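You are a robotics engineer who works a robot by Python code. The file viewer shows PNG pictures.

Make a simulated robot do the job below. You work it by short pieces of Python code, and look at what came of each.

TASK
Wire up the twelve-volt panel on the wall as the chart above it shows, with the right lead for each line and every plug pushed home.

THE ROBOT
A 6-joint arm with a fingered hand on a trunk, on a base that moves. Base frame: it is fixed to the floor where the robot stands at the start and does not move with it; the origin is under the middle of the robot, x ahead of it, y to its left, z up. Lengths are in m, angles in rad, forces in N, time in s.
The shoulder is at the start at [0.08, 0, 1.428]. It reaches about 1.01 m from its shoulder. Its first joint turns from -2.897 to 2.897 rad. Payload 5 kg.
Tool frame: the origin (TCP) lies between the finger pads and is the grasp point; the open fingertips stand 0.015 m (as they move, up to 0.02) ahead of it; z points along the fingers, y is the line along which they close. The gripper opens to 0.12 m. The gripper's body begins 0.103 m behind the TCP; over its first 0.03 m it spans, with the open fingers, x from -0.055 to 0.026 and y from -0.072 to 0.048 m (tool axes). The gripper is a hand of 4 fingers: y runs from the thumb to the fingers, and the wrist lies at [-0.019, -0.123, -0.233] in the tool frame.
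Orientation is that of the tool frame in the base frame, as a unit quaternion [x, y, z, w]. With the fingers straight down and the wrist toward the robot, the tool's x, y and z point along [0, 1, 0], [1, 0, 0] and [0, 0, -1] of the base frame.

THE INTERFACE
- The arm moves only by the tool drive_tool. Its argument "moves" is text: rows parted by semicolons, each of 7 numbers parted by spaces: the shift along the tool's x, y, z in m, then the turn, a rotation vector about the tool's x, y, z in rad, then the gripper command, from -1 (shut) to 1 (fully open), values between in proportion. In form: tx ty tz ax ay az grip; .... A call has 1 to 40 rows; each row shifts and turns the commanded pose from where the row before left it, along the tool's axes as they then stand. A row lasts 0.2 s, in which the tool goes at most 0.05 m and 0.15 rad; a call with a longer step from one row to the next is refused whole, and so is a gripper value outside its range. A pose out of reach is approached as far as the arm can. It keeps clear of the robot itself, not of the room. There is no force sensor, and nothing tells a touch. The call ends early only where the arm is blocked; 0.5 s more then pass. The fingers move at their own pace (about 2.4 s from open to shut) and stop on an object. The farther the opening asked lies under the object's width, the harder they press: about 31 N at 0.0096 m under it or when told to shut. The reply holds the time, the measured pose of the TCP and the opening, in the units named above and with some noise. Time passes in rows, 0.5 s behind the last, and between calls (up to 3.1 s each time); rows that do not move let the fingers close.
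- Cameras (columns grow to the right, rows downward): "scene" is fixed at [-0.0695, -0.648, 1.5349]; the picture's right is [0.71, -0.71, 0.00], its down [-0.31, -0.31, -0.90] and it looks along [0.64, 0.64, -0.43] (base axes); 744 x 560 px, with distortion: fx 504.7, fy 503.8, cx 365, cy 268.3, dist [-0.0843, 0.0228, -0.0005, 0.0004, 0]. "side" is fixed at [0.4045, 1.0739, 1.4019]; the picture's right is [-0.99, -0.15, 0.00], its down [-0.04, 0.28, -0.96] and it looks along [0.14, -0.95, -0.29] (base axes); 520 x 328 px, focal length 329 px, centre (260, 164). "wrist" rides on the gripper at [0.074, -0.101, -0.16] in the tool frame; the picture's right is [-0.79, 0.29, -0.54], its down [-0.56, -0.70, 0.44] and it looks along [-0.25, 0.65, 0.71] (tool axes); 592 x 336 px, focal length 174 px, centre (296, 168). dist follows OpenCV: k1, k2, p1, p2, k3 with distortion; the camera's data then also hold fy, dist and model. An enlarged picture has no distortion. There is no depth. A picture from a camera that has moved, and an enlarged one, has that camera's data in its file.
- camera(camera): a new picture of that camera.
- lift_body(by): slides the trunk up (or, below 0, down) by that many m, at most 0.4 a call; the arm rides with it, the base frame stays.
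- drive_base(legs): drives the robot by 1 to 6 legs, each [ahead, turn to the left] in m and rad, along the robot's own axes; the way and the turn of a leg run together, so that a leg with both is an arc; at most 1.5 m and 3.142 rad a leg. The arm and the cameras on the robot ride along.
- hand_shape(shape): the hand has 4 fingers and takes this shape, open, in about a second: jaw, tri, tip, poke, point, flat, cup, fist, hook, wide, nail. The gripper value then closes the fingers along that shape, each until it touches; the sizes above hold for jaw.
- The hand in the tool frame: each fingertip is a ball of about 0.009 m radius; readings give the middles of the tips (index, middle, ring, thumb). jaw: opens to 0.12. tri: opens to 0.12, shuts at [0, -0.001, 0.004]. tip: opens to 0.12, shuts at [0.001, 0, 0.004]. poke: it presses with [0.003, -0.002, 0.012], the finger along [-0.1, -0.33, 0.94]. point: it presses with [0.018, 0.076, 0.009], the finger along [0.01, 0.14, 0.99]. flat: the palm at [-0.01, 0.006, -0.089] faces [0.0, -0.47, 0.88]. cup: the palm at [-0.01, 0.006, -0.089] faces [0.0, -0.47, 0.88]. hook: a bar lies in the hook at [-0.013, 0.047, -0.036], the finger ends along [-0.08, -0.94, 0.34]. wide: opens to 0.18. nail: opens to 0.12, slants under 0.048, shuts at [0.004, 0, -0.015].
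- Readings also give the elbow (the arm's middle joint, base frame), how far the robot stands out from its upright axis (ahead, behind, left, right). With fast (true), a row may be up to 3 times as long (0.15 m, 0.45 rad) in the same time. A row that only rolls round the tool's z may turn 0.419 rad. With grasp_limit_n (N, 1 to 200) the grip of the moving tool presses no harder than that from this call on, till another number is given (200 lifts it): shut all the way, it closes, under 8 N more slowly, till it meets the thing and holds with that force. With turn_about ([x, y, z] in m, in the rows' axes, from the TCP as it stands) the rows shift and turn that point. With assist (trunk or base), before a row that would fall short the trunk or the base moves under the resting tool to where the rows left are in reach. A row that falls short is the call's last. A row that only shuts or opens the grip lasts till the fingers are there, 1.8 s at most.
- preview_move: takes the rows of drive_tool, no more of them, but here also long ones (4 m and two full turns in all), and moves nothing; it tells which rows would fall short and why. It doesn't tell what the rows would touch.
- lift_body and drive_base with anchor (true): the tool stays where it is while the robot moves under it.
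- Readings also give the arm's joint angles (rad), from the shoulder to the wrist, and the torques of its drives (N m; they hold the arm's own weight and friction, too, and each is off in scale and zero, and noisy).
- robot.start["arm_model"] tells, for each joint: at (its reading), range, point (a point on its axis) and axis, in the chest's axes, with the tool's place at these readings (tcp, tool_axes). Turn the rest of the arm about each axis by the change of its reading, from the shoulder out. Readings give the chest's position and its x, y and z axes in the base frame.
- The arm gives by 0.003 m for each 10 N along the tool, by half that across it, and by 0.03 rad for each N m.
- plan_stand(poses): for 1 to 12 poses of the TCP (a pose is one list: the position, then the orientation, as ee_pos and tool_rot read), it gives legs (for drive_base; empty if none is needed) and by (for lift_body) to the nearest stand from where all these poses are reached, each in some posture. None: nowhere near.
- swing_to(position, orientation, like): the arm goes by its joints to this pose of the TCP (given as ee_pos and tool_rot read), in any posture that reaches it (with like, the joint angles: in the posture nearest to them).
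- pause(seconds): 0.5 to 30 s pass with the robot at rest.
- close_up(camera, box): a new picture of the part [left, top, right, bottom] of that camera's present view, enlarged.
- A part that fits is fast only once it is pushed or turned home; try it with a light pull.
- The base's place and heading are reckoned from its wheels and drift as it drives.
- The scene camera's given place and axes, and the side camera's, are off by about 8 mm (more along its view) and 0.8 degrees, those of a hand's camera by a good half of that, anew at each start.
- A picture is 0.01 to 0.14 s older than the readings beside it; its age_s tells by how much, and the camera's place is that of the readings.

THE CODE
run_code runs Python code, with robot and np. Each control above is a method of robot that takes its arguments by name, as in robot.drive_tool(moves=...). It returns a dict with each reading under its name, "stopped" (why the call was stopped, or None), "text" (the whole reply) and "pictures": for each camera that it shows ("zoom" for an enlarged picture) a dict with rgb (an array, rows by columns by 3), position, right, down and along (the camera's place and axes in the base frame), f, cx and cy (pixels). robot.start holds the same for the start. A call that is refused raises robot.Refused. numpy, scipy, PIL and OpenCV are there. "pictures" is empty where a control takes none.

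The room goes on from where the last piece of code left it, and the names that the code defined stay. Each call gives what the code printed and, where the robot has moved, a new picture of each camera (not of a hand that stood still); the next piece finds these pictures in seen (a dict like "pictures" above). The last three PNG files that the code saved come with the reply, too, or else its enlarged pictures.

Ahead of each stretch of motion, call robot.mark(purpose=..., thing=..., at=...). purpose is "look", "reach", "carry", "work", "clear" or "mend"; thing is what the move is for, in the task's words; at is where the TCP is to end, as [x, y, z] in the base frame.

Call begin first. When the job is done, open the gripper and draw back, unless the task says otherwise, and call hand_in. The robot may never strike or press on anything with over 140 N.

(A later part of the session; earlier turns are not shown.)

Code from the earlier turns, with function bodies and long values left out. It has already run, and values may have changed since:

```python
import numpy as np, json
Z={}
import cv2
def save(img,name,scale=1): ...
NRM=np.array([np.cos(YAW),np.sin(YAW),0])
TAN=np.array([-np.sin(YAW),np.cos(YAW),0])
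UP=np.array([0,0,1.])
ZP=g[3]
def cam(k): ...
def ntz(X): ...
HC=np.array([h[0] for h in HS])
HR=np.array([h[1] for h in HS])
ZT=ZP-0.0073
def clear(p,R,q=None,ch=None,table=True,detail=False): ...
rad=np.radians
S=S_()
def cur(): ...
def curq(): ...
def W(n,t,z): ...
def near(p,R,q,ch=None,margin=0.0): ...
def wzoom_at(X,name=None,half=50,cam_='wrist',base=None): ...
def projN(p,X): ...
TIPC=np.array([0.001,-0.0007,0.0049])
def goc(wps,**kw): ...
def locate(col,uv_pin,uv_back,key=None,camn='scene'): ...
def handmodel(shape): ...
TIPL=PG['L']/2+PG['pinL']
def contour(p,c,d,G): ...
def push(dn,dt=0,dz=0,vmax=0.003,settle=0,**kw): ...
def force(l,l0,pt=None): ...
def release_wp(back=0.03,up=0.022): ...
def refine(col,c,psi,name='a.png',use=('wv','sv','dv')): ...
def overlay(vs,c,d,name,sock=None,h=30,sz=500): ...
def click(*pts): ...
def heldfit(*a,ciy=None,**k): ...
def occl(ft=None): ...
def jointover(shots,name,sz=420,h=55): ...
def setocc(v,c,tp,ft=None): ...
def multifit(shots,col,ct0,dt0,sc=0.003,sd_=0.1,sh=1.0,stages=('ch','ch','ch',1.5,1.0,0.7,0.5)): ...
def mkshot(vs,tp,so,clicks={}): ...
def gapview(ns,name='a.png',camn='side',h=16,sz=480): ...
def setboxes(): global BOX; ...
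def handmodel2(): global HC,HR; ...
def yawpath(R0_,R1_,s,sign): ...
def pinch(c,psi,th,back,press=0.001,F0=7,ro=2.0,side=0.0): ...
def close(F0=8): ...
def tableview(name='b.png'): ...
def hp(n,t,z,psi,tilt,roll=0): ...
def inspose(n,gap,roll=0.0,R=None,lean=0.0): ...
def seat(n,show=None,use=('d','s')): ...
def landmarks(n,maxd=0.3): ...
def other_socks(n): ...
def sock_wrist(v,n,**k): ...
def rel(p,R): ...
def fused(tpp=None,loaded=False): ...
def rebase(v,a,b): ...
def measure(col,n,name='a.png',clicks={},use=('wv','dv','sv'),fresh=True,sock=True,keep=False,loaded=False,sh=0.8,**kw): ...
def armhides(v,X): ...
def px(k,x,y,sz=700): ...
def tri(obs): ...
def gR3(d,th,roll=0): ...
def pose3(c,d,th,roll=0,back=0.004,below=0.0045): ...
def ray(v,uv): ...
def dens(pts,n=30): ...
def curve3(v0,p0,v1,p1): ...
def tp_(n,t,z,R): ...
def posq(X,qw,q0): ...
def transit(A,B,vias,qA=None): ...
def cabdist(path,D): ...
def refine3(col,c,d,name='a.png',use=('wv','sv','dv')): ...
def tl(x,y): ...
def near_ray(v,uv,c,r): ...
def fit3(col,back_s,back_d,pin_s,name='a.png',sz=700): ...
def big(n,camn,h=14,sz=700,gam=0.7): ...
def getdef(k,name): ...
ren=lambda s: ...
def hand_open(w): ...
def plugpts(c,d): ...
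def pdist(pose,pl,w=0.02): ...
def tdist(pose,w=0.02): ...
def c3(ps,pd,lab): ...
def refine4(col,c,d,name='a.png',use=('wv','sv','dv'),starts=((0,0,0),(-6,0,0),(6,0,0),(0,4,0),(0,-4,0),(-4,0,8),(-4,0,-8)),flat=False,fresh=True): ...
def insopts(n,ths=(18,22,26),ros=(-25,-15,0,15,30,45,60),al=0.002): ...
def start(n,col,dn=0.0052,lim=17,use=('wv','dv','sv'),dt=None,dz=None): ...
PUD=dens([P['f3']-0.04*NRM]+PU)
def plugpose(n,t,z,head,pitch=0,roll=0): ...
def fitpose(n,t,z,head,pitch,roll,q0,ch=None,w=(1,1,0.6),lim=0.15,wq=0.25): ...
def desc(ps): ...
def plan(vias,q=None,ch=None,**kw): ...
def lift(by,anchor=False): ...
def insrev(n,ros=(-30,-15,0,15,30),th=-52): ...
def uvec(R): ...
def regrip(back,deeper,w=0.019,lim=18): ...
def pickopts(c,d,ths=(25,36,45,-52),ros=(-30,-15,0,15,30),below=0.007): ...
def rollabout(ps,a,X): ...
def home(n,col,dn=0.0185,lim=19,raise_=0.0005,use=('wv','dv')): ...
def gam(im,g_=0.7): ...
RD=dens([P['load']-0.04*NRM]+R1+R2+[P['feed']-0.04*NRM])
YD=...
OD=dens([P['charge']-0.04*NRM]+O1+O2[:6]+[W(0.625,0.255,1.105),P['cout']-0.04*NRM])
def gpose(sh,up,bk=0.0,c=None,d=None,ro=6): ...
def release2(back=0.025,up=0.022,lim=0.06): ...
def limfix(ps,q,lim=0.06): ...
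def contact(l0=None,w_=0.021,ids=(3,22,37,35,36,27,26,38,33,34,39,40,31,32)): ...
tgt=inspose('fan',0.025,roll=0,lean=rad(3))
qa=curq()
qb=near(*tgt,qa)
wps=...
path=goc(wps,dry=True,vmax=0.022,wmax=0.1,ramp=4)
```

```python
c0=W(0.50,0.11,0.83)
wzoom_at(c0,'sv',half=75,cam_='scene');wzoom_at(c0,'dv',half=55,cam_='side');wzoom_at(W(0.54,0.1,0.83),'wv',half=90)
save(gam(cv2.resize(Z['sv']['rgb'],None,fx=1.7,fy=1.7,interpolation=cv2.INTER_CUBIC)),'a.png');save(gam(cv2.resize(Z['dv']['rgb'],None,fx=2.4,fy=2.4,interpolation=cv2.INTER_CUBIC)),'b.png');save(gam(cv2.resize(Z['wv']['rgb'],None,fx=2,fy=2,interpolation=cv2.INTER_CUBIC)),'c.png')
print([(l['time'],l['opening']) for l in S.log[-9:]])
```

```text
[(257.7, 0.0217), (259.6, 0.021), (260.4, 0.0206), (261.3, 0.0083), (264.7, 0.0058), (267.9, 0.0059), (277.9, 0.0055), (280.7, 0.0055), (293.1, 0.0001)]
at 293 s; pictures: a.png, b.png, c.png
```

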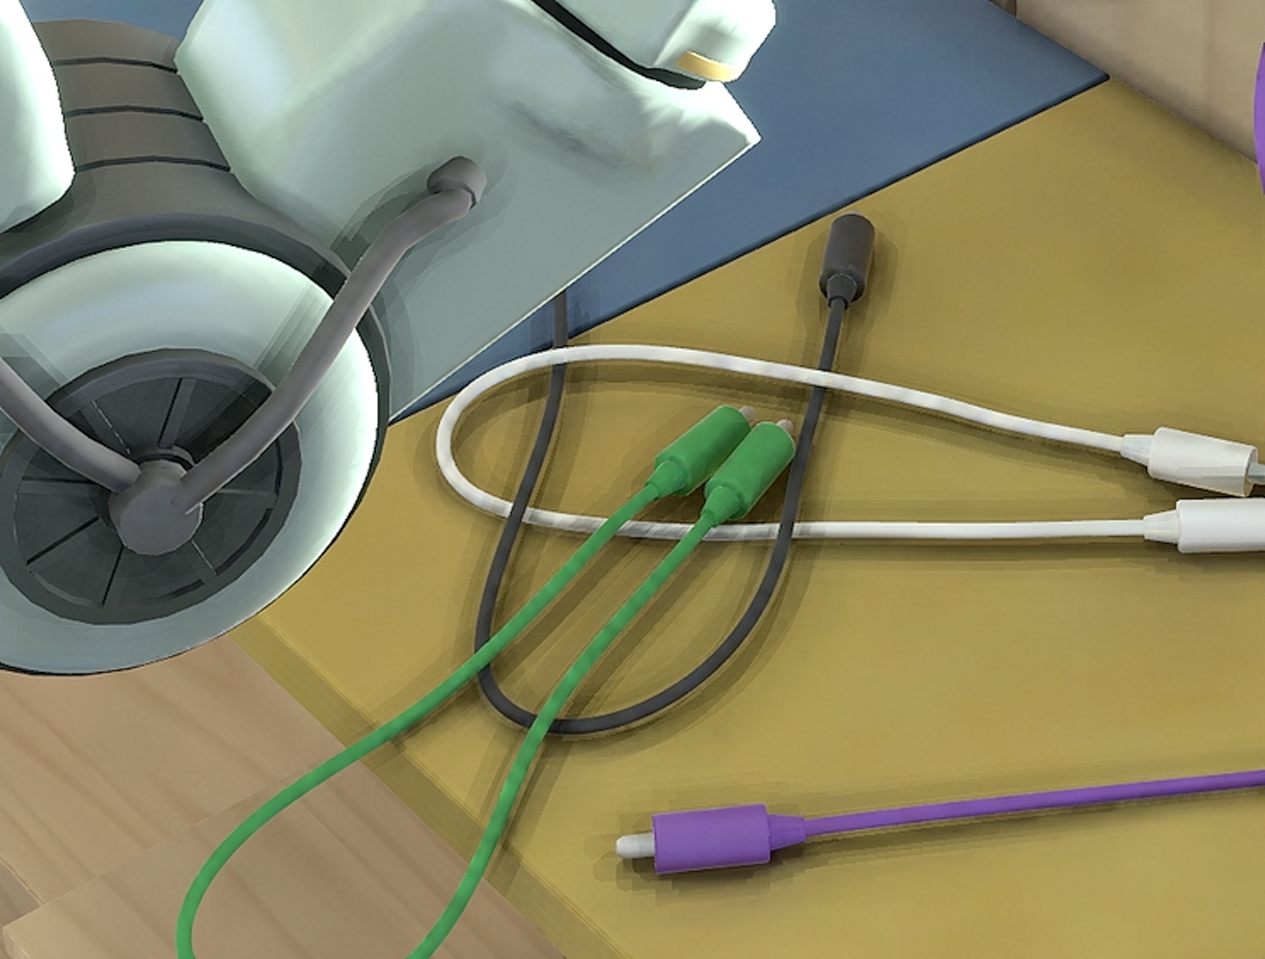

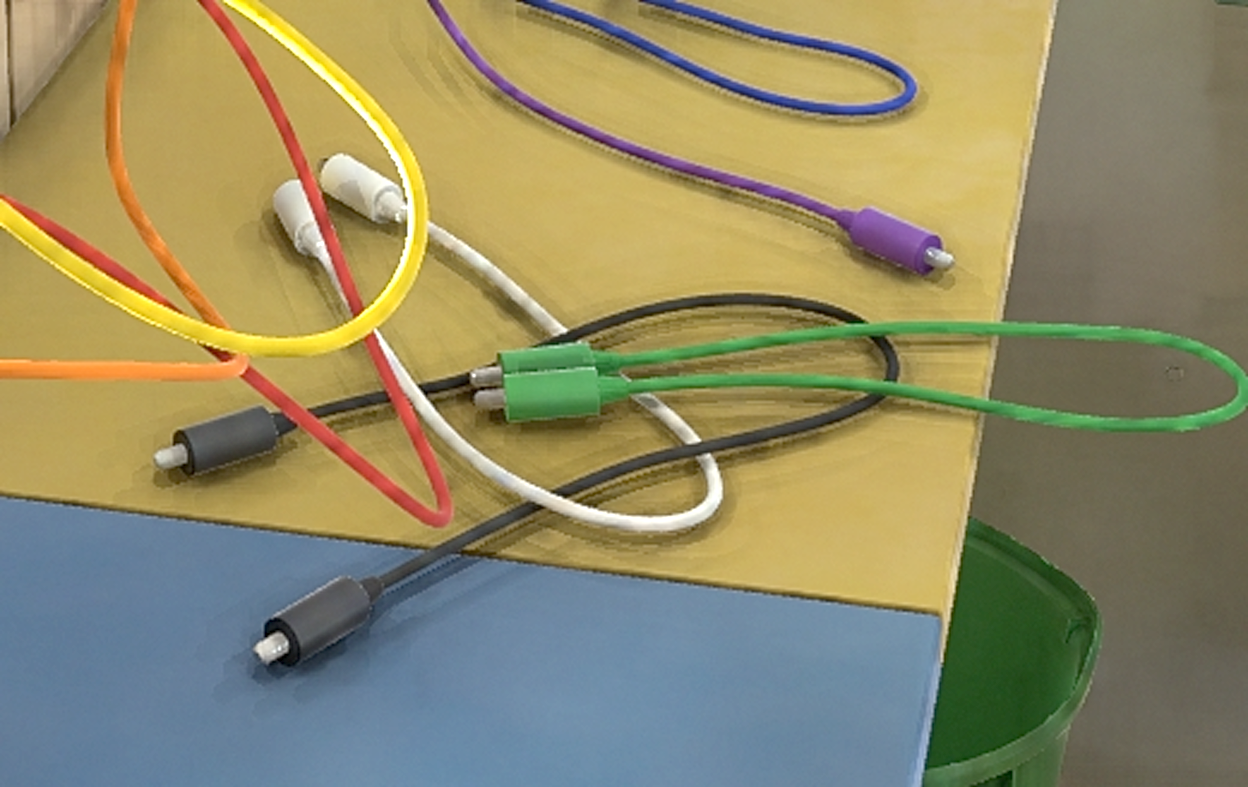

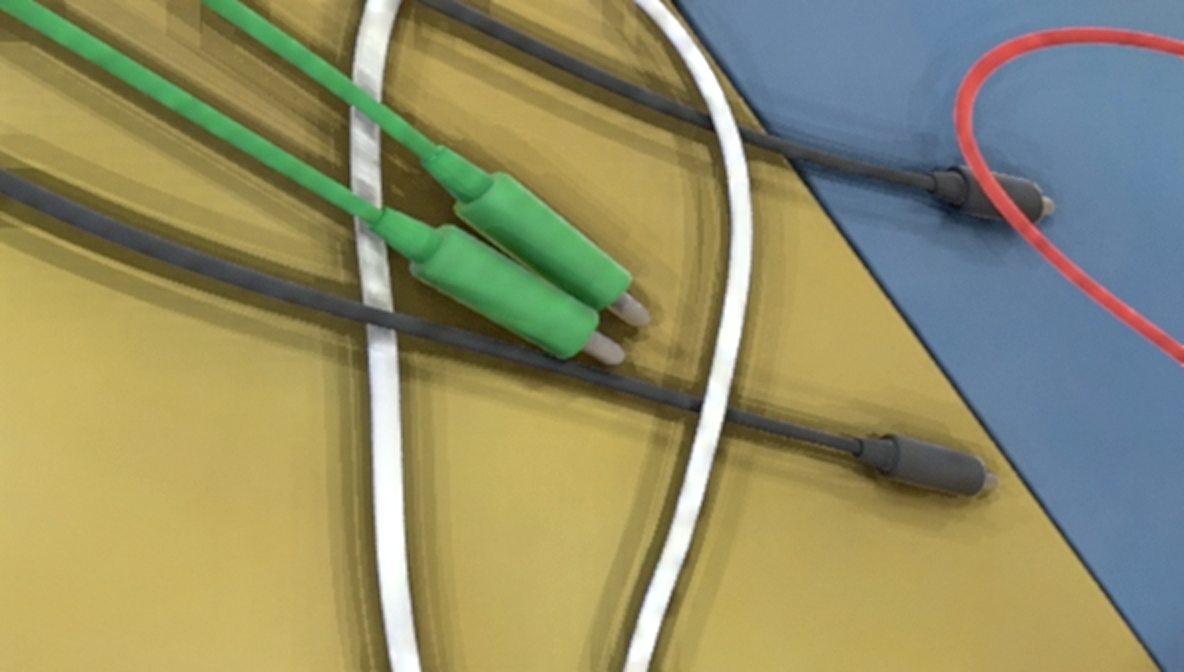

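```python
wzoom_at(W(0.52,0.125,0.83),'sv',half=62,cam_='scene');wzoom_at(W(0.52,0.125,0.83),'dv',half=43,cam_='side');wzoom_at(W(0.52,0.125,0.83),'wv',half=55)
im=[cv2.resize(Z[k]['rgb'],(700,700),interpolation=cv2.INTER_CUBIC) for k in ('sv','dv')]
save(np.hstack([gam(x) for x in im]),'b.png')
gLc,gLp,t1=locate('gre',(329,376),(322,382));gRc,gRp,t2=locate('gre',(333,377),(327,386));save(np.hstack([t1,t2]),'a.png')
```

```text
gre ntz [0.5257 0.0947 0.8265] heading 20.3 [89]
gre ntz [0.5257 0.0947 0.8265] heading 20.4 [93]
at 293 s; pictures: b.png, a.png
```

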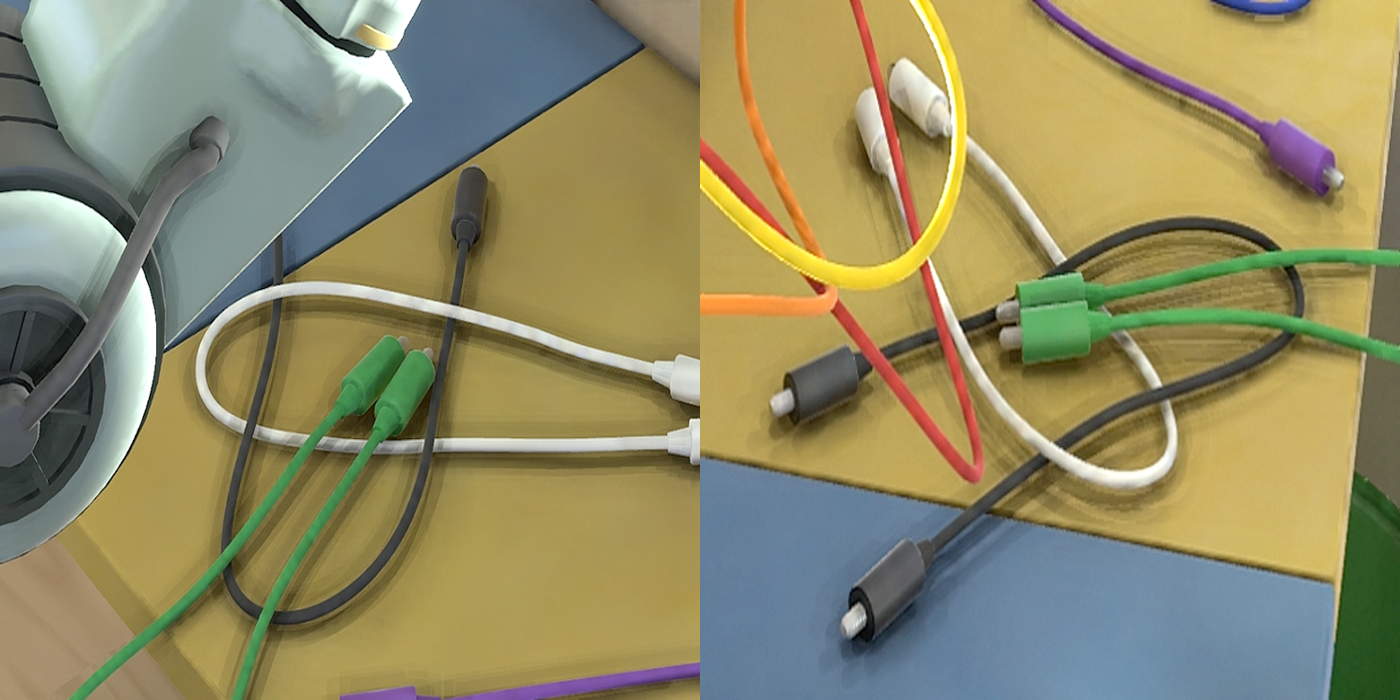

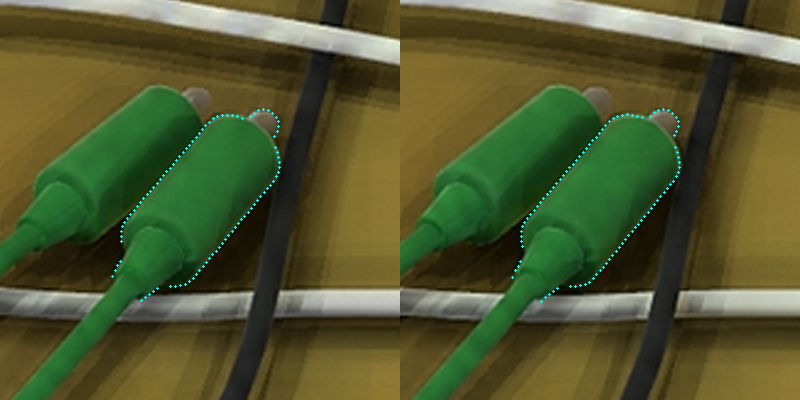

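```python
import inspect
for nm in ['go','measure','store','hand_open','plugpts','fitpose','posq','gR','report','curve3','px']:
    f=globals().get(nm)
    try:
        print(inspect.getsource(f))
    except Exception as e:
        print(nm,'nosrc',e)
tableview('b.png')
save(robot.camera(camera='scene')['pictures']['scene']['rgb'],'c.png',1.5)
```

```text
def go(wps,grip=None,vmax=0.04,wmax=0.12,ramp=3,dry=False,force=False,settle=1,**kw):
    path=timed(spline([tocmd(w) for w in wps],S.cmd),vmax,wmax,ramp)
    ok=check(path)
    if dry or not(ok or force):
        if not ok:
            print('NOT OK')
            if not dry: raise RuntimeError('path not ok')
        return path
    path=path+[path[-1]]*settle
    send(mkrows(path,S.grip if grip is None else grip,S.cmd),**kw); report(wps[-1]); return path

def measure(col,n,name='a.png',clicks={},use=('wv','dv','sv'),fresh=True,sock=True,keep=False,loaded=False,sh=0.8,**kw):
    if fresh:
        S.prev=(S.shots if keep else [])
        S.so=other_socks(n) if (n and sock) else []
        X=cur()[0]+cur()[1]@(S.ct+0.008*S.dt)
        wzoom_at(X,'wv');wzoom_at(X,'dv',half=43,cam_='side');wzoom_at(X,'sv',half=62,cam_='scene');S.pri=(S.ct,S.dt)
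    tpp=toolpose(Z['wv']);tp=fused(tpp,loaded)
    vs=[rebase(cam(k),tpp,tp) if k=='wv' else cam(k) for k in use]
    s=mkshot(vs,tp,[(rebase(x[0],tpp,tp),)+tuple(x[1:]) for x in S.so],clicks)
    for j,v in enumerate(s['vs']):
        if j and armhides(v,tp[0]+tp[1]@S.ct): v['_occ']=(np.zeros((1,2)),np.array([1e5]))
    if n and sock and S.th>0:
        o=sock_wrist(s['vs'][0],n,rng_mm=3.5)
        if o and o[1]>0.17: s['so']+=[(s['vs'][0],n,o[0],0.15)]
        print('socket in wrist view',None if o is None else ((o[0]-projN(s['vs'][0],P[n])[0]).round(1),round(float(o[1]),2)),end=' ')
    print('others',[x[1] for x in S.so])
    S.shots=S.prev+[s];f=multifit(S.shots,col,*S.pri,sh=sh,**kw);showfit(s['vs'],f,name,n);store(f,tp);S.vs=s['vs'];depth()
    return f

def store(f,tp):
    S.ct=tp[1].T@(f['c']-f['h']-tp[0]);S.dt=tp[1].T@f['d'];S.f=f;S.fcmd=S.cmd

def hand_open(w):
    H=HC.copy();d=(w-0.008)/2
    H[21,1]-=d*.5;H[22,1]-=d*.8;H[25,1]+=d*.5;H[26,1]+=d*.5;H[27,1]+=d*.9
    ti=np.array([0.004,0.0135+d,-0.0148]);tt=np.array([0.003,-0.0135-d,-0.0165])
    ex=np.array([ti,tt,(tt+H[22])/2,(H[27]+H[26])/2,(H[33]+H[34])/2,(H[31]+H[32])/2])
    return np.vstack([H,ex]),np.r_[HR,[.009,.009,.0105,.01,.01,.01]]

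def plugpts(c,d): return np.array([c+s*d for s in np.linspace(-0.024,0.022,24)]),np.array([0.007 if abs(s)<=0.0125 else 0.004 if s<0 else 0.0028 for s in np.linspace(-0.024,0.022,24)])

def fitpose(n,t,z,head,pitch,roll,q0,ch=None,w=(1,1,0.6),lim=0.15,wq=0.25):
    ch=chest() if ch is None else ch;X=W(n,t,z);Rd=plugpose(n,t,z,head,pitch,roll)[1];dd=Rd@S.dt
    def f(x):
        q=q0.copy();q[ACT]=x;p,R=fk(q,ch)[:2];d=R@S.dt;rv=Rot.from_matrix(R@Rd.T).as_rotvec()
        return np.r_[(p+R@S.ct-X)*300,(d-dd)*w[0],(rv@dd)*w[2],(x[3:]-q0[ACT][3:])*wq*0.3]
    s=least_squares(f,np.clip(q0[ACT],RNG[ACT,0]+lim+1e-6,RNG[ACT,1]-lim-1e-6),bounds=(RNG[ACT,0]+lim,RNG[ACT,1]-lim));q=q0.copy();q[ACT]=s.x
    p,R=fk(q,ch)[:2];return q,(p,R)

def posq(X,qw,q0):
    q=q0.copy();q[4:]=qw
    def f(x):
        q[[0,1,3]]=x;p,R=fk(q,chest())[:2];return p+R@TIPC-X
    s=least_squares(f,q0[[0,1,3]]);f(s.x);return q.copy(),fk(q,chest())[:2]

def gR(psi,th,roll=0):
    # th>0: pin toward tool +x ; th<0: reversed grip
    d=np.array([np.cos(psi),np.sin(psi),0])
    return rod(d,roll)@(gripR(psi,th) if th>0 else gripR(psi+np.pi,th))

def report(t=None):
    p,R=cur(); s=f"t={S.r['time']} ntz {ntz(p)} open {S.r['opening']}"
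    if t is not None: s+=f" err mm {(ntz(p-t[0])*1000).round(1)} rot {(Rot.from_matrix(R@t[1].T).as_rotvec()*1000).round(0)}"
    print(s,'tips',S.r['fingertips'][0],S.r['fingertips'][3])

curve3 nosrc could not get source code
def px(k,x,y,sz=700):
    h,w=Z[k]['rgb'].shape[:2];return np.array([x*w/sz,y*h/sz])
at 293 s; pictures: b.png, c.png
```

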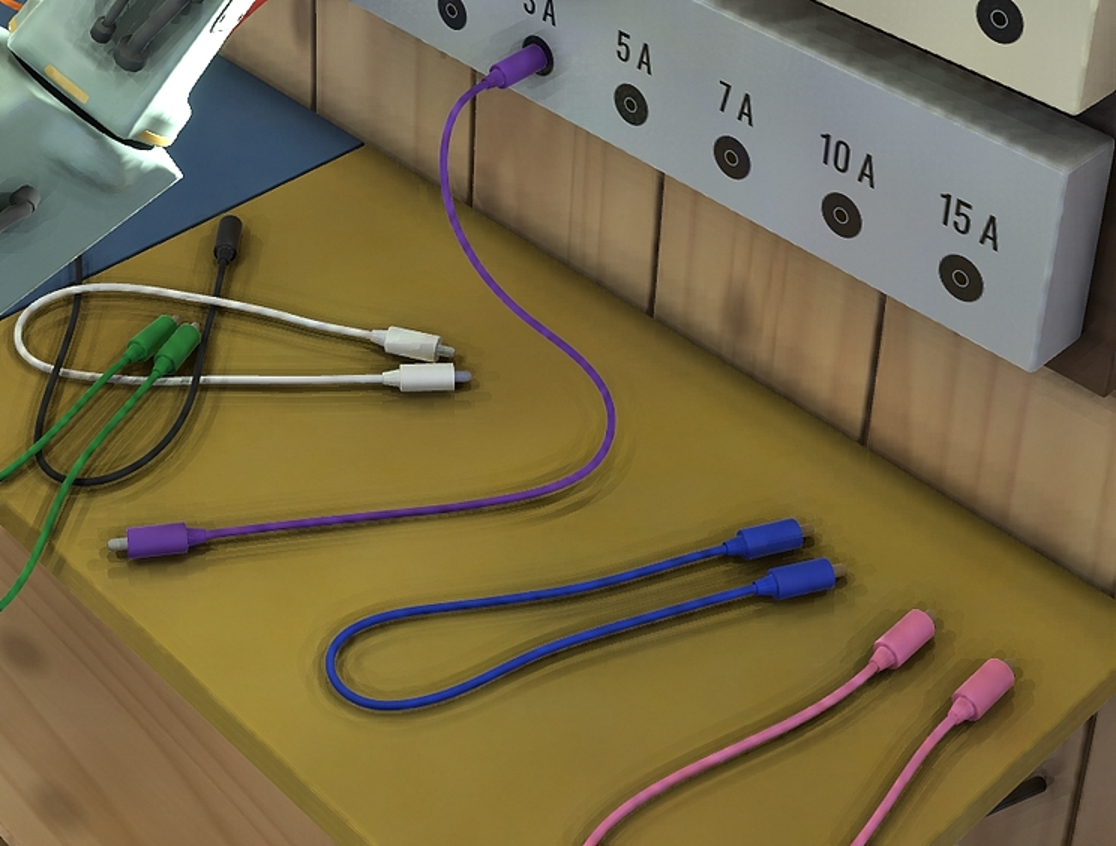

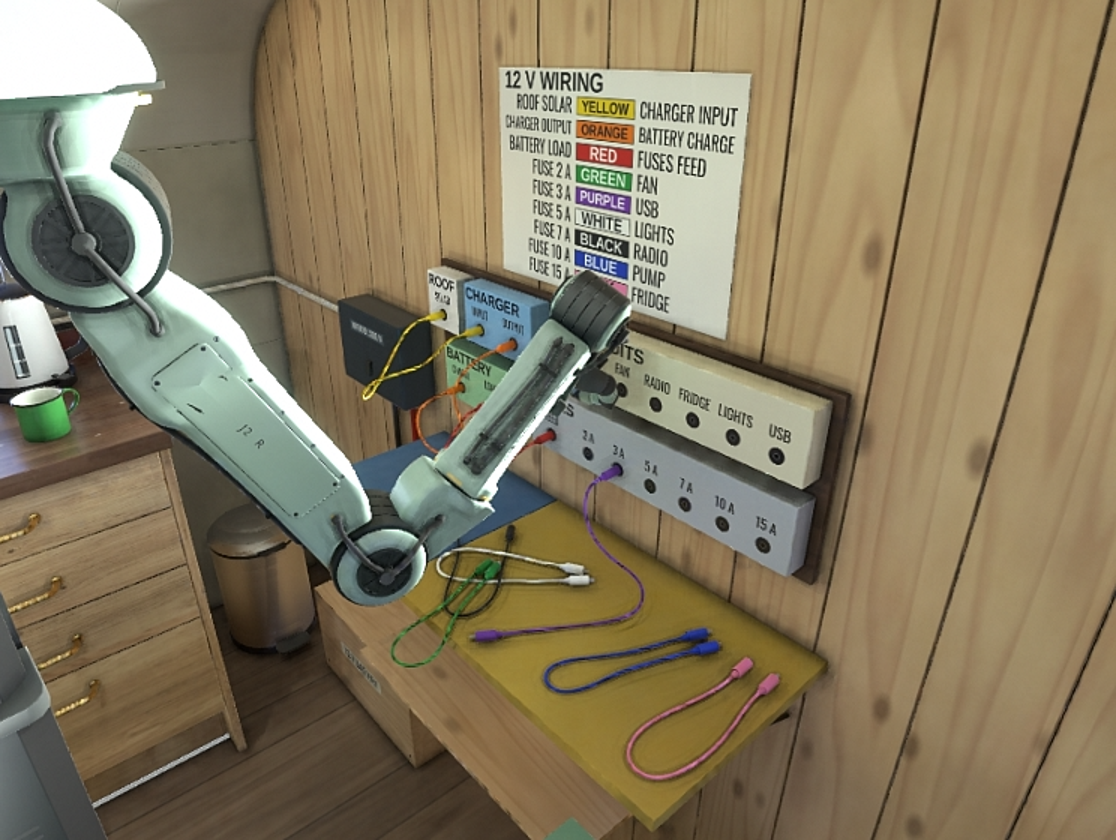

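```python
X=W(0.515,0.105,ZP)
wzoom_at(X,'sv',half=31,cam_='scene');wzoom_at(X,'dv',half=30,cam_='side');wzoom_at(X,'wv',half=30)
a=gam(Z['sv']['rgb']);b=gam(Z['dv']['rgb']);c_=gam(Z['wv']['rgb'])
print(a.shape,b.shape,c_.shape)
save(a,'a.png',1.3);save(b,'b.png',1.9);save(c_,'c.png',1.5)
```

```text
(564, 744, 3) (328, 520, 3) (336, 592, 3)
at 293 s; pictures: a.png, b.png, c.png
```

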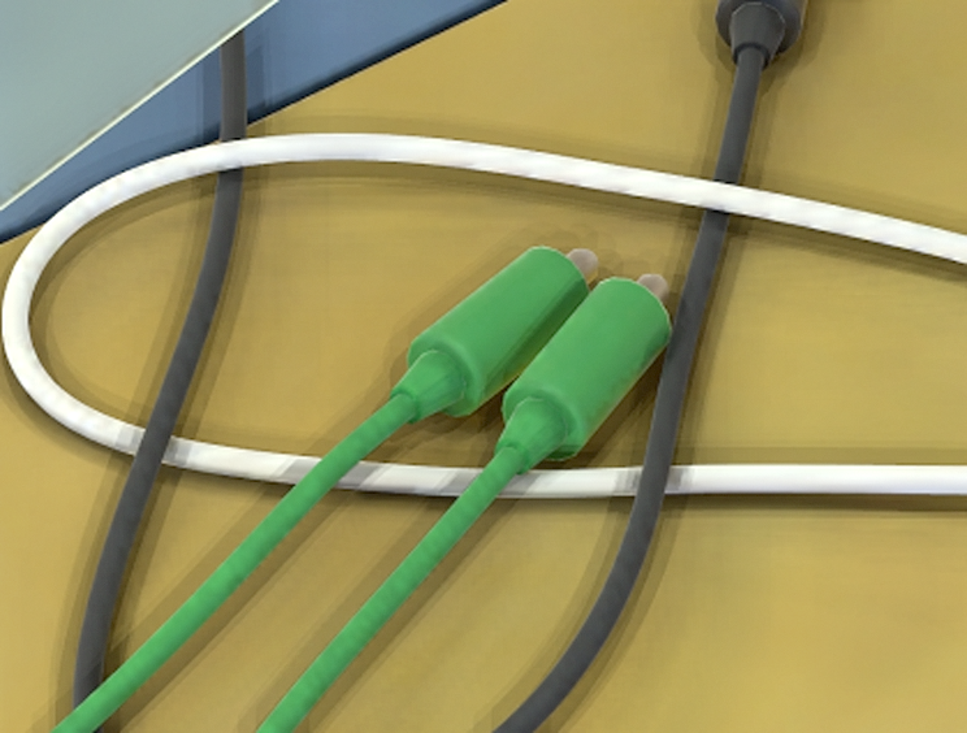

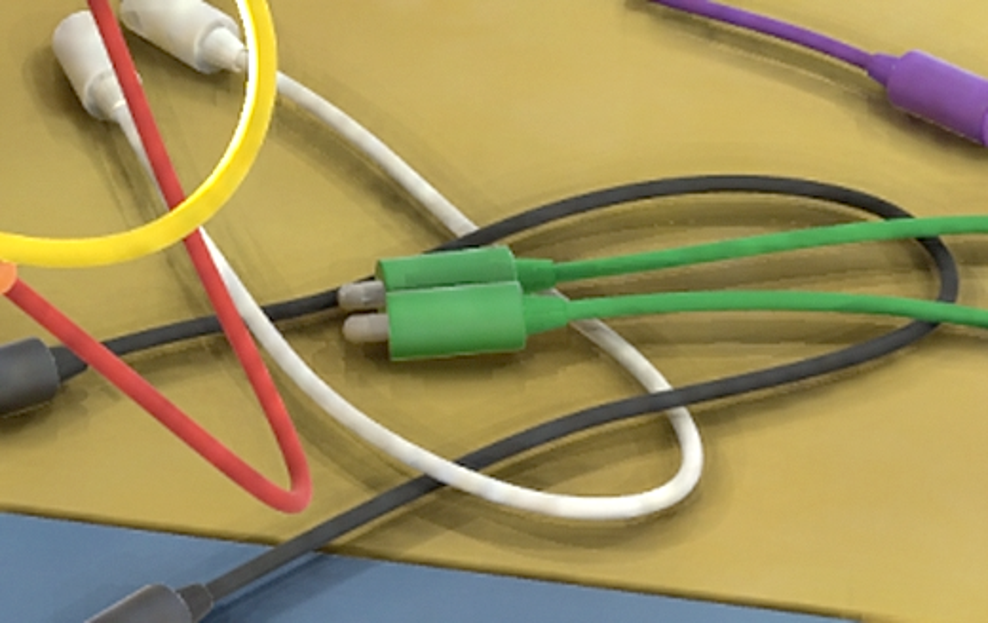

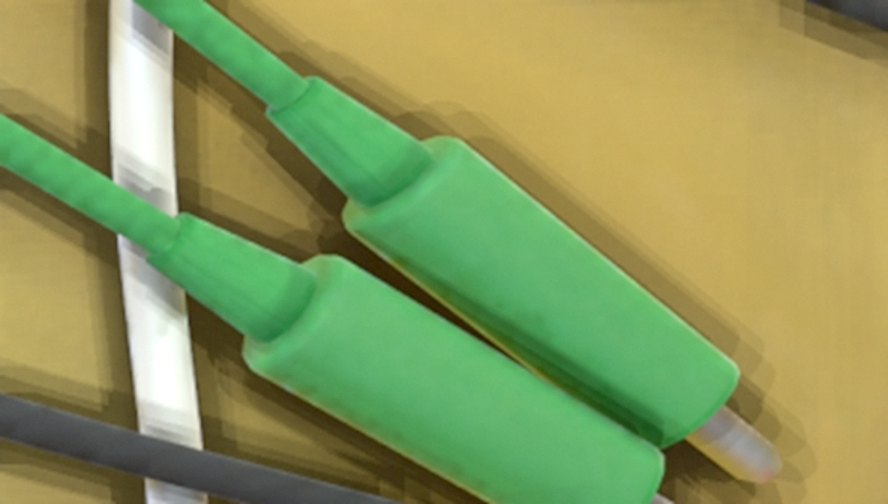

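```python
def tri_(obs):
    A=np.zeros((3,3));b=np.zeros(3)
    for k,uv in obs:
        v=cam(k);d=v['along']+(uv[0]-v['cx'])/v['f']*np.array(v['right'])+(uv[1]-v['cy'])/v['f']*np.array(v['down']);d/=np.linalg.norm(d)
        M=np.eye(3)-np.outer(d,d);A+=M;b+=M@np.array(v['position'])
    return np.linalg.solve(A,b)
bL=tri_([('sv',np.array([440,385])/1.3),('dv',np.array([525,315])/1.9),('wv',np.array([388,187])/1.5)])
pL=tri_([('sv',np.array([585,262])/1.3),('dv',np.array([347,328])/1.9),('wv',np.array([768,465])/1.5)])
bR=tri_([('sv',np.array([541,428])/1.3),('dv',np.array([515,272])/1.9),('wv',np.array([288,312])/1.5)])
pR=tri_([('sv',np.array([655,286])/1.3),('dv',np.array([343,297])/1.9)])
print(ntz(bL),ntz(pL),np.linalg.norm(pL-bL),ntz(bR),ntz(pR),np.linalg.norm(pR-bR))
dL=(pL-bL)/np.linalg.norm(pL-bL);dR=(pR-bR)/np.linalg.norm(pR-bR)
gLc,gLd=refine4('gre',bL+0.014*dL,dL,name='a.png',starts=((0,0,0),(1,0,0),(-1,0,0)))
gRc,gRd=refine4('gre',bR+0.014*dR,dR,name='b.png',starts=((0,0,0),(1,0,0),(-1,0,0)),fresh=False)
print(np.linalg.norm(gLc-gRc))
```

```text
[0.5073 0.1044 0.8276] [0.5424 0.1157 0.8263] 0.036853860977606505 [0.5128 0.0874 0.8274] [0.5458 0.1036 0.8266] 0.036842338143546066
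at [0.5208 0.1093 0.8276] moved [0.1 0.6 0.5] heading 13.0 pitch -3.3 n [138, 82, 127] wrist offs [0.4 0.9]
at [0.5255 0.0943 0.827 ] moved [ 0.2  0.7 -0.2] heading 21.0 pitch -1.0 n [150, 88, 83] wrist offs [0.7 1.1]
0.01576613170314246
at 293 s; pictures: a.png, b.png
```

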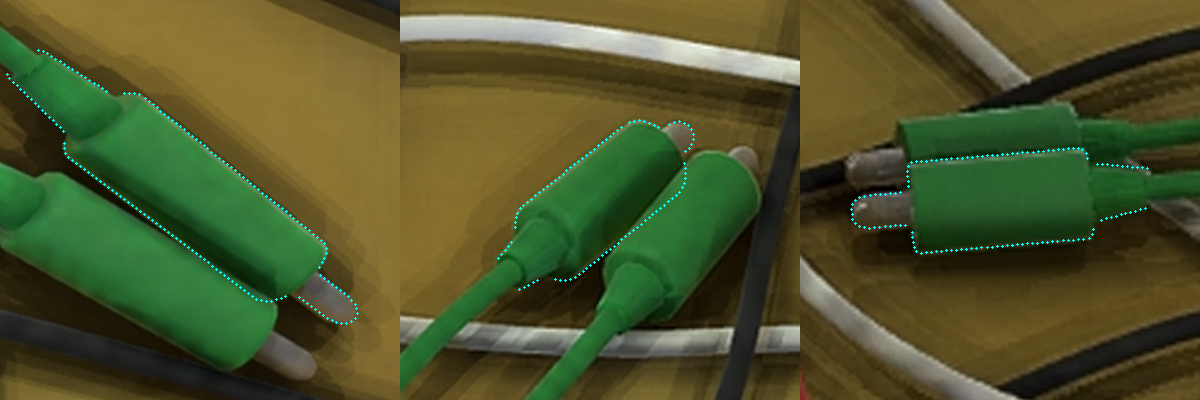

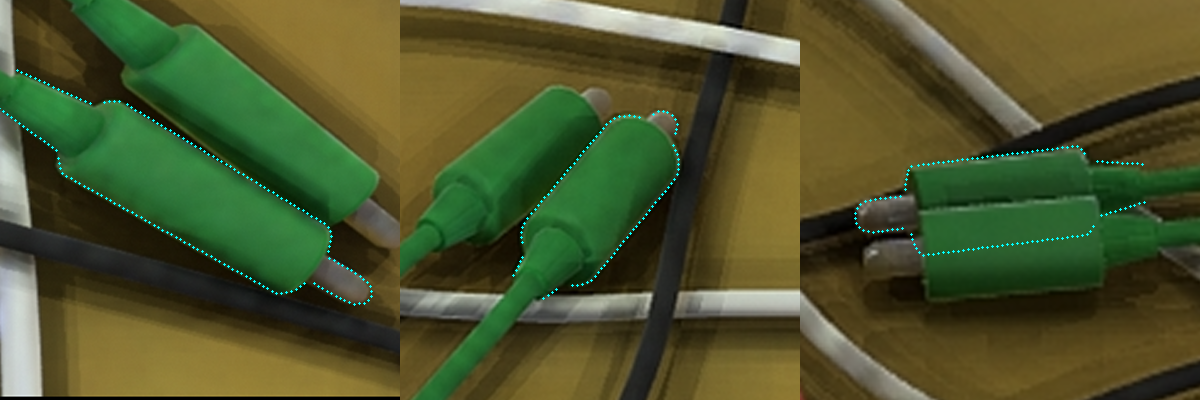

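```python
H,r=hand_open(0.02)
print('TIPC',TIPC,'TIPL',TIPL,len(HC))
for i in range(19,len(H)): print(i,(H[i]*1000).round(1),round(r[i]*1000,1))
print(S.r['fingertips'],S.r['opening'])
# strands from the wrist picture + scene picture on the table plane
X=W(0.515,0.125,ZP)
wzoom_at(X,'sv',half=45,cam_='scene');wzoom_at(X,'dv',half=43,cam_='side');wzoom_at(X,'wv',half=80)
def grid(k,z=ZT+0.004,sc=6000,n0=0.40,n1=0.66,t0=-0.02,t1=0.27):
    v=cam(k);nn,tt=np.meshgrid(np.arange(n1,n0,-1/sc*2),np.arange(t1,t0,-1/sc*2),indexing='ij')
    Xs=nn[...,None]*NRM+tt[...,None]*TAN+z*UP;d=Xs-np.array(v['position'])
    zz=d@np.array(v['along']);u=v['cx']+v['f']*(d@np.array(v['right']))/zz;w=v['cy']+v['f']*(d@np.array(v['down']))/zz
    im=cv2.remap(gam(v['rgb']),(u-.5).astype(np.float32),(w-.5).astype(np.float32),cv2.INTER_CUBIC)
    for n in np.arange(np.ceil(n0/0.02)*0.02,n1,0.02):
        y=int((n1-n)*sc/2);cv2.line(im,(0,y),(12,y),(255,255,255),1);cv2.putText(im,f'{n:.2f}',(14,y+4),0,0.4,(255,255,255),1)
        for t in np.arange(np.ceil(t0/0.02)*0.02,t1,0.02): cv2.circle(im,(int((t1-t)*sc/2),y),1,(255,0,0),-1)
    for t in np.arange(np.ceil(t0/0.02)*0.02,t1,0.02):
        x=int((t1-t)*sc/2);cv2.putText(im,f'{t:.2f}',(x-14,12),0,0.4,(255,255,255),1)
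    return im
save(grid('wv'),'a.png');save(grid('sv'),'b.png')
```

```text
TIPC [ 0.0037 -0.0002 -0.0155] TIPL 0.0237 35
19 [ -2. -49. -70.] 17.0
20 [ -2. -49. -65.] 11.5
21 [  0.  -49.  -45.5] 11.5
22 [  2.  -47.8 -26. ] 11.5
23 [  6.  36. -88.] 10.5
24 [  4.5  42.5 -64. ] 10.5
25 [  3.  52. -40.] 10.5
26 [  3.  52. -40.] 9.5
27 [  4.   33.4 -21. ] 9.5
28 [-36.  36. -90.] 10.0
29 [-37.5  32.5 -67. ] 10.0
30 [-39.  29. -44.] 10.0
31 [-39.  29. -44.] 10.0
32 [-34.  -4. -44.] 10.0
33 [-16.  35. -36.] 10.0
34 [-13.6   3.  -35. ] 10.0
35 [  4.   19.5 -14.8] 9.0
36 [  3.  -19.5 -16.5] 9.0
37 [  2.5 -33.6 -21.2] 10.5
38 [  3.5  42.7 -30.5] 10.0
39 [-14.8  19.  -35.5] 10.0
40 [-36.5  12.5 -44. ] 10.0
[[0.0082, 0.0049, -0.0152], [-0.0119, -0.0036, -0.07], [-0.0329, -0.0054, -0.077], [0.0028, -0.0067, -0.0168]] 0.0001
at 293 s; pictures: a.png, b.png
```

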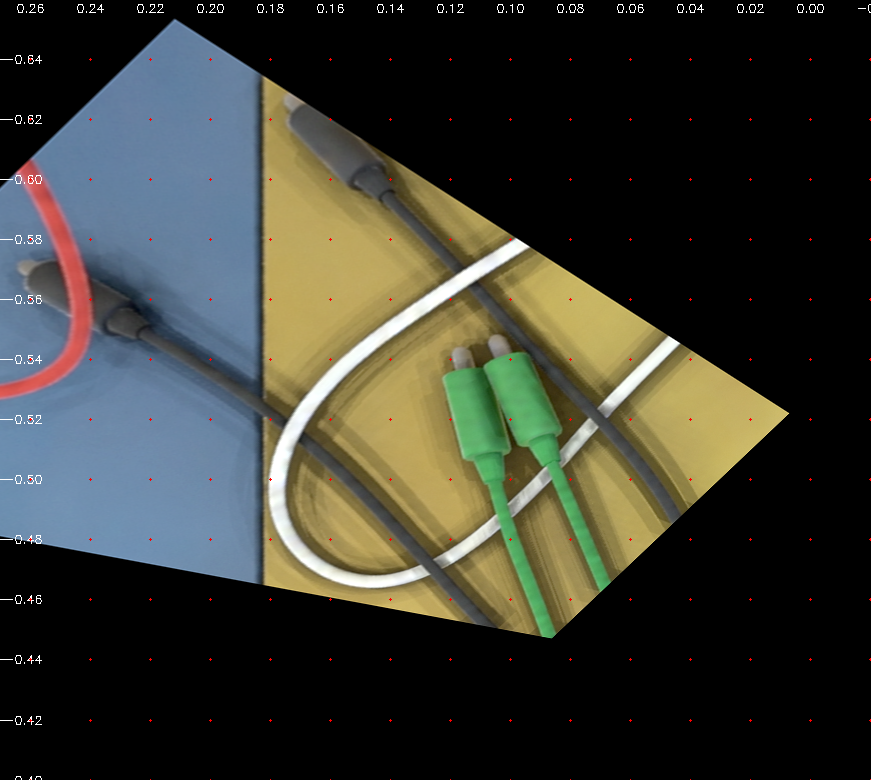

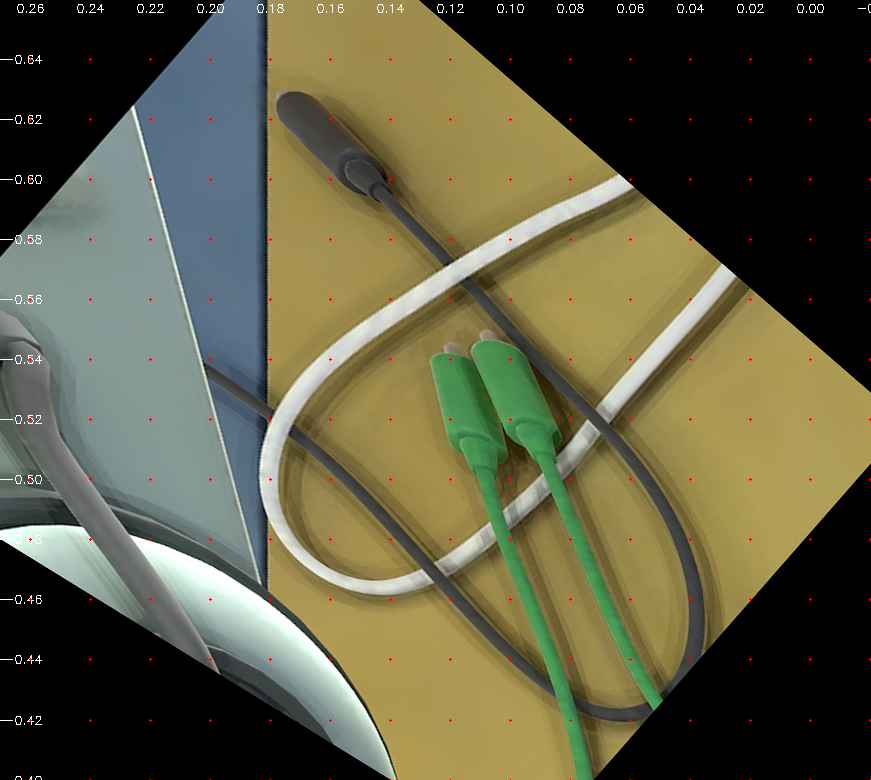

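```python
for nm,D in (('RD',RD),('OD',OD),('YD',YD),('PUD',PUD)):
    print(nm,[ntz(x).round(3).tolist() for x in D[::max(1,len(D)//8)]])
u0=set(S.used)
def withused(extra,socks,**kw):
    S.used=u0|set(extra);setboxes()
    print('with',extra)
    for s_ in socks: insopts(s_,**kw)
    S.used=set(u0);setboxes()
withused([],['f2'],ths=(15,22,28),ros=(-10,0,6,15,30))
withused(['f2'],['fan'],ths=(18,26),ros=(-25,-15,-5,0,5))
withused(['f2','fan'],['f15','f10'],ths=(22,28),ros=(-15,0,15,30,45))
withused(['f2','fan','f15','f10','pump','usb'],['f5','f7'],ths=(22,28),ros=(-15,0,15,25,35,45))
withused(['f2','fan','f15','f10','pump','usb','f5','f7'],['lights','fridge','radio'],ths=(18,26),ros=(-15,-5,0,5,10,15))
```

```text
RD [[0.653, 0.308, 0.984], [0.623, 0.305, 0.976], [0.568, 0.293, 0.947], [0.521, 0.269, 0.902], [0.518, 0.234, 0.874], [0.527, 0.214, 0.878], [0.569, 0.178, 0.922], [0.62, 0.153, 0.972], [0.653, 0.148, 0.984]]
OD [[0.653, 0.398, 0.985], [0.628, 0.395, 0.982], [0.576, 0.376, 0.969], [0.568, 0.333, 0.944], [0.58, 0.313, 0.937], [0.616, 0.304, 0.952], [0.611, 0.302, 1.012], [0.604, 0.277, 1.075], [0.649, 0.244, 1.113]]
YD [[0.653, 0.445, 1.114], [0.614, 0.449, 1.089], [0.577, 0.445, 1.052], [0.544, 0.432, 1.014], [0.522, 0.403, 0.992], [0.507, 0.373, 1.01], [0.52, 0.352, 1.044], [0.564, 0.339, 1.085], [0.639, 0.334, 1.11]]
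PUD [[0.653, -0.001, 0.985], [0.593, -0.058, 0.935], [0.593, -0.087, 0.916], [0.597, -0.119, 0.895], [0.592, -0.142, 0.874], [0.57, -0.148, 0.851], [0.544, -0.139, 0.835], [0.514, -0.12, 0.824], [0.483, -0.087, 0.822]]
with []
f2 15  | -10: -15(3,3) | 0: 5(3,3) | 6: 7(3,4) | 15: -0(3,1) | 30: -10(25,14)
f2 22  | -10: -9(3,3) | 0: 6(3,3) | 6: 8(27,0) | 15: 0(25,14) | 30: -10(25,14)
f2 28  | -10: 9(27,0) | 0: 9(27,0) | 6: 8(25,14) | 15: -1(25,14) | 30: -10(25,14)
with ['f2']
fan 18  | -25: 8(27,1) | -15: 8(27,1) | -5: - | 0: - | 5: -
fan 26  | -25: 9(27,1) | -15: 9(27,1) | -5: 9(27,1) | 0: 9(27,1) | 5: -
with ['f2', 'fan']
f15 22  | -15: -9(3,1) | 0: -9(3,1) | 15: -9(3,1) | 30: -5(3,1) | 45: -3(3,1)
f15 28  | -15: 9(27,0) | 0: 9(27,0) | 15: 9(27,0) | 30: 9(27,0) | 45: 9(27,0)
f10 22  | -15: -9(3,1) | 0: -9(3,1) | 15: -9(3,1) | 30: -5(3,1) | 45: -9(3,1)
f10 28  | -15: 9(27,0) | 0: 9(27,0) | 15: 9(27,0) | 30: 9(27,0) | 45: 9(27,0)
with ['f2', 'fan', 'f15', 'f10', 'pump', 'usb']
f5 22  | -15: -9(3,1) | 0: -9(3,1) | 15: -9(3,1) | 25: -6(3,1) | 35: -6(3,1) | 45: -9(3,1)
f5 28  | -15: -0(22,20) | 0: 6(22,20) | 15: 9(27,0) | 25: 9(27,0) | 35: 9(27,0) | 45: 9(27,0)
f7 22  | -15: -9(3,1) | 0: -9(3,1) | 15: -9(3,1) | 25: -10(25,14) | 35: -10(25,14) | 45: -9(3,1)
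f7 28  | -15: 1(4,23) | 0: 9(27,0) | 15: -1(25,14) | 25: -10(25,14) | 35: -10(25,14) | 45: -8(24,15)
with ['f2', 'fan', 'f15', 'f10', 'pump', 'usb', 'f5', 'f7']
lights 18  | -15: 8(27,1) | -5: 8(27,1) | 0: 8(27,1) | 5: 8(27,1) | 10: - | 15: -
lights 26  | -15: 9(27,1) | -5: 9(27,1) | 0: 9(27,1) | 5: 9(27,1) | 10: 4(25,36) | 15: -1(25,36)
fridge 18  | -15: 8(27,1) | -5: 8(27,1) | 0: 8(27,1) | 5: - | 10: - | 15: -
fridge 26  | -15: 9(27,1) | -5: 9(27,1) | 0: 9(27,1) | 5: 9(27,1) | 10: 9(27,1) | 15: -
radio 18  | -15: -1(22,26) | -5: 3(22,26) | 0: - | 5: - | 10: - | 15: -
radio 26  | -15: -0(22,26) | -5: 3(22,26) | 0: 6(22,26) | 5: 9(27,1) | 10: - | 15: -
at 293 s; pictures: none, as the robot has not moved
```

```python
last=None
for l in S.log:
    ft=np.array(l['fingertips'])
    key=(round(l['opening'],3))
    if last is None or abs(key-last)>0.0015:
        print(l['time'],l['opening'],(ft[0]*1000).round(1),(ft[3]*1000).round(1),round(np.linalg.norm(ft[0]-ft[3])*1000,1))
    last=key
print(robot.start.keys())
for i in range(0,19): print(i,(HC[i]*1000).round(0),HR[i])
```

```text
3.6 0.0249 [ 1.2 21.7  5.6] [  0.7 -23.2   4. ] 44.9
10.7 0.0052 [ 4.4 13.6  6.3] [  0.  -12.    2.3] 26.3
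13.4 0.0241 [ 1.3 21.9  4.9] [ -0.2 -22.    2.4] 44.0
14.5 0.0207 [ 1.9 19.1  4.6] [ -1.1 -21.2   3.7] 40.4
15.3 0.007 [ 1.5 16.2  5.8] [ -1.8 -13.1   4.2] 29.5
23.6 0.0001 [3.7 6.5 4.9] [ 0.2 -7.3  2.9] 14.4
31.0 0.0245 [  4.4  21.5 -13.4] [  2.9 -21.9 -17.6] 43.6
34.9 0.0097 [  5.9  10.5 -14.8] [  3.9 -17.2 -18.4] 28.0
37.0 0.0075 [  4.6  10.4 -14.6] [  2.6 -16.9 -17.1] 27.5
40.5 0.0053 [  4.3  10.5 -13.6] [  4.4 -16.2 -17.1] 26.9
47.6 0.0253 [  3.5  21.4 -14.2] [  2.8 -23.8 -16.4] 45.3
56.0 0.0158 [  4.7  15.  -14.2] [  2.7 -18.1 -17.3] 33.3
56.9 0.0089 [  5.6  11.8 -14.8] [  3.2 -15.9 -17. ] 27.9
66.5 0.0047 [  4.5  12.9 -14.2] [  3.7 -14.  -17.1] 27.1
68.1 0.0232 [  4.   19.3 -15.3] [  3.2 -21.1 -17.5] 40.5
70.3 0.0081 [  4.9  12.  -15. ] [  3.6 -16.1 -16.3] 28.2
72.5 0.0073 [  8.   10.9 -15.1] [  3.3 -16.  -16.7] 27.4
75.6 0.0255 [  4.9  22.2 -14.8] [  3.5 -22.  -16.6] 44.3
83.1 0.0167 [  3.6  18.2 -14.9] [  2.9 -19.2 -15.3] 37.4
85.7 0.0098 [  4.6  12.4 -17. ] [  1.1 -16.3 -15.3] 29.0
87.7 0.0189 [  4.9  17.1 -15.7] [  3.4 -17.9 -17.2] 35.1
89.0 0.0092 [  4.4  12.1 -15.1] [  4.2 -15.5 -18.1] 27.8
91.9 0.0066 [  4.6  11.5 -14. ] [  4.1 -15.  -17.2] 26.7
110.9 0.0247 [  4.   22.3 -14.8] [  2.6 -23.3 -15.2] 45.6
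118.8 0.0053 [  5.4  10.3 -13.9] [  3.2 -15.9 -15.9] 26.4
125.3 0.0 [  6.4   3.9 -15.1] [  2.1  -9.3 -16.3] 13.9
132.5 0.024 [  4.   21.6 -14.8] [  3.6 -21.5 -17.4] 43.2
135.1 0.0059 [  5.1  11.2 -14. ] [  2.6 -16.7 -16.6] 28.1
149.3 0.0236 [  3.1  20.8 -14.6] [  3.  -20.8 -16.4] 41.6
156.0 0.0071 [  4.6  10.4 -14.4] [  3.5 -15.8 -17.5] 26.4
159.0 0.0209 [  4.2  20.1 -14.9] [  3.3 -20.7 -16.6] 40.8
165.3 0.007 [  4.9  11.3 -14.1] [  2.5 -16.1 -17.1] 27.7
170.7 0.0047 [  4.9  11.3 -14.1] [  3.3 -14.8 -16.5] 26.3
177.3 0.0215 [  3.9  20.3 -14.9] [  3.3 -20.4 -17. ] 40.8
183.5 0.0097 [  4.7  11.4 -14.9] [  2.4 -16.3 -17.7] 27.9
189.5 0.0051 [  4.9  11.3 -13.3] [  2.1 -14.7 -15.8] 26.3
215.2 0.0232 [  3.6  19.8 -15.8] [  2.1 -19.2 -16.9] 39.0
216.2 0.0202 [  4.7  19.9 -13.7] [  3.  -20.8 -16. ] 40.8
217.7 0.0058 [  5.4  10.8 -14.3] [  3.1 -15.8 -17.5] 26.9
223.0 0.0225 [  4.6  21.1 -14.7] [  2.5 -22.5 -16.1] 43.7
232.6 0.0063 [  4.6   9.9 -14.8] [  1.7 -17.2 -17.2] 27.4
234.0 0.0216 [  4.3  20.3 -15.1] [  2.5 -21.4 -16.8] 41.8
237.4 0.0068 [  5.8  11.5 -15. ] [  2.7 -16.2 -16.7] 27.9
244.2 0.0047 [  4.7  10.8 -13.9] [  1.8 -16.2 -15.5] 27.2
247.6 0.0034 [  5.8  11.  -12.8] [  0.2 -13.5 -16.3] 25.4
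250.0 0.0217 [  3.8  19.7 -14.5] [  3.  -20.3 -16.9] 40.1
261.3 0.0083 [  4.4  14.4 -12.4] [  1.6 -16.1 -16. ] 30.8
264.7 0.0058 [  4.7  11.3 -13. ] [  2.2 -15.8 -16.6] 27.5
293.1 0.0001 [  8.2   4.9 -15.2] [  2.8  -6.7 -16.8] 12.9
dict_keys(['stopped', 'text', 'time', 'ee_pos', 'tool_rot', 'opening', 'shape', 'fingertips', 'joint angles', 'joint torques', 'elbow', 'trunk travel left (down, up)', 'robot x, y, heading', 'stands out', 'chest position', 'chest axes', 'pictures', 'arm_model'])
0 [ -19. -123. -233.] 0.058
1 [ -19.  -81. -177.] 0.04
2 [ -19.  -66. -157.] 0.037
3 [  77. -112. -171.] 0.015
4 [  50. -100. -165.] 0.008
5 [   8.  -35. -135.] 0.017
6 [   8.  -13. -122.] 0.017
7 [   8.   10. -108.] 0.017
8 [  8.  32. -95.] 0.017
9 [ -14.  -35. -135.] 0.017
10 [ -14.  -13. -122.] 0.017
11 [ -14.   10. -108.] 0.017
12 [-14.  32. -95.] 0.017
13 [ -38.  -35. -135.] 0.017
14 [ -38.  -13. -122.] 0.017
15 [ -38.   10. -108.] 0.017
16 [-38.  32. -95.] 0.017
17 [  -3.  -40. -110.] 0.017
18 [ -2. -44. -90.] 0.017
at 293 s; pictures: none, as the robot has not moved
```

```python
p,R=cur();X=p+R@TIPC
wzoom_at(X,'wf',half=55);wzoom_at(X,'df',half=30,cam_='side');wzoom_at(X,'sf',half=40,cam_='scene')
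for k,nm,sc in (('wf','a.png',1.7),('df','b.png',1.9),('sf','c.png',1.2)):
    v=cam(k);im=gam(Z[k]['rgb']).copy()
    for i in (0,3):
        uv=projN(v,p+R@np.array(S.r['fingertips'][i]))[0];cv2.circle(im,(int(uv[0]),int(uv[1])),2,(255,0,0),-1)
    o=projN(v,X)[0]
    for ax,col in zip(R.T,((255,0,0),(0,255,0),(0,0,255))):
        e=projN(v,X+0.01*ax)[0];cv2.line(im,(int(o[0]),int(o[1])),(int(e[0]),int(e[1])),col,1)
    save(im,nm,sc)
print(ntz(R[:,0]),ntz(R[:,1]),ntz(R[:,2]),ntz(X))
```

```text
[-0.7594  0.0307 -0.6499] [0.0396 0.9992 0.0009] [ 0.6494 -0.0251 -0.76  ] [0.6401 0.0021 1.1192]
at 293 s; pictures: a.png, b.png, c.png
```

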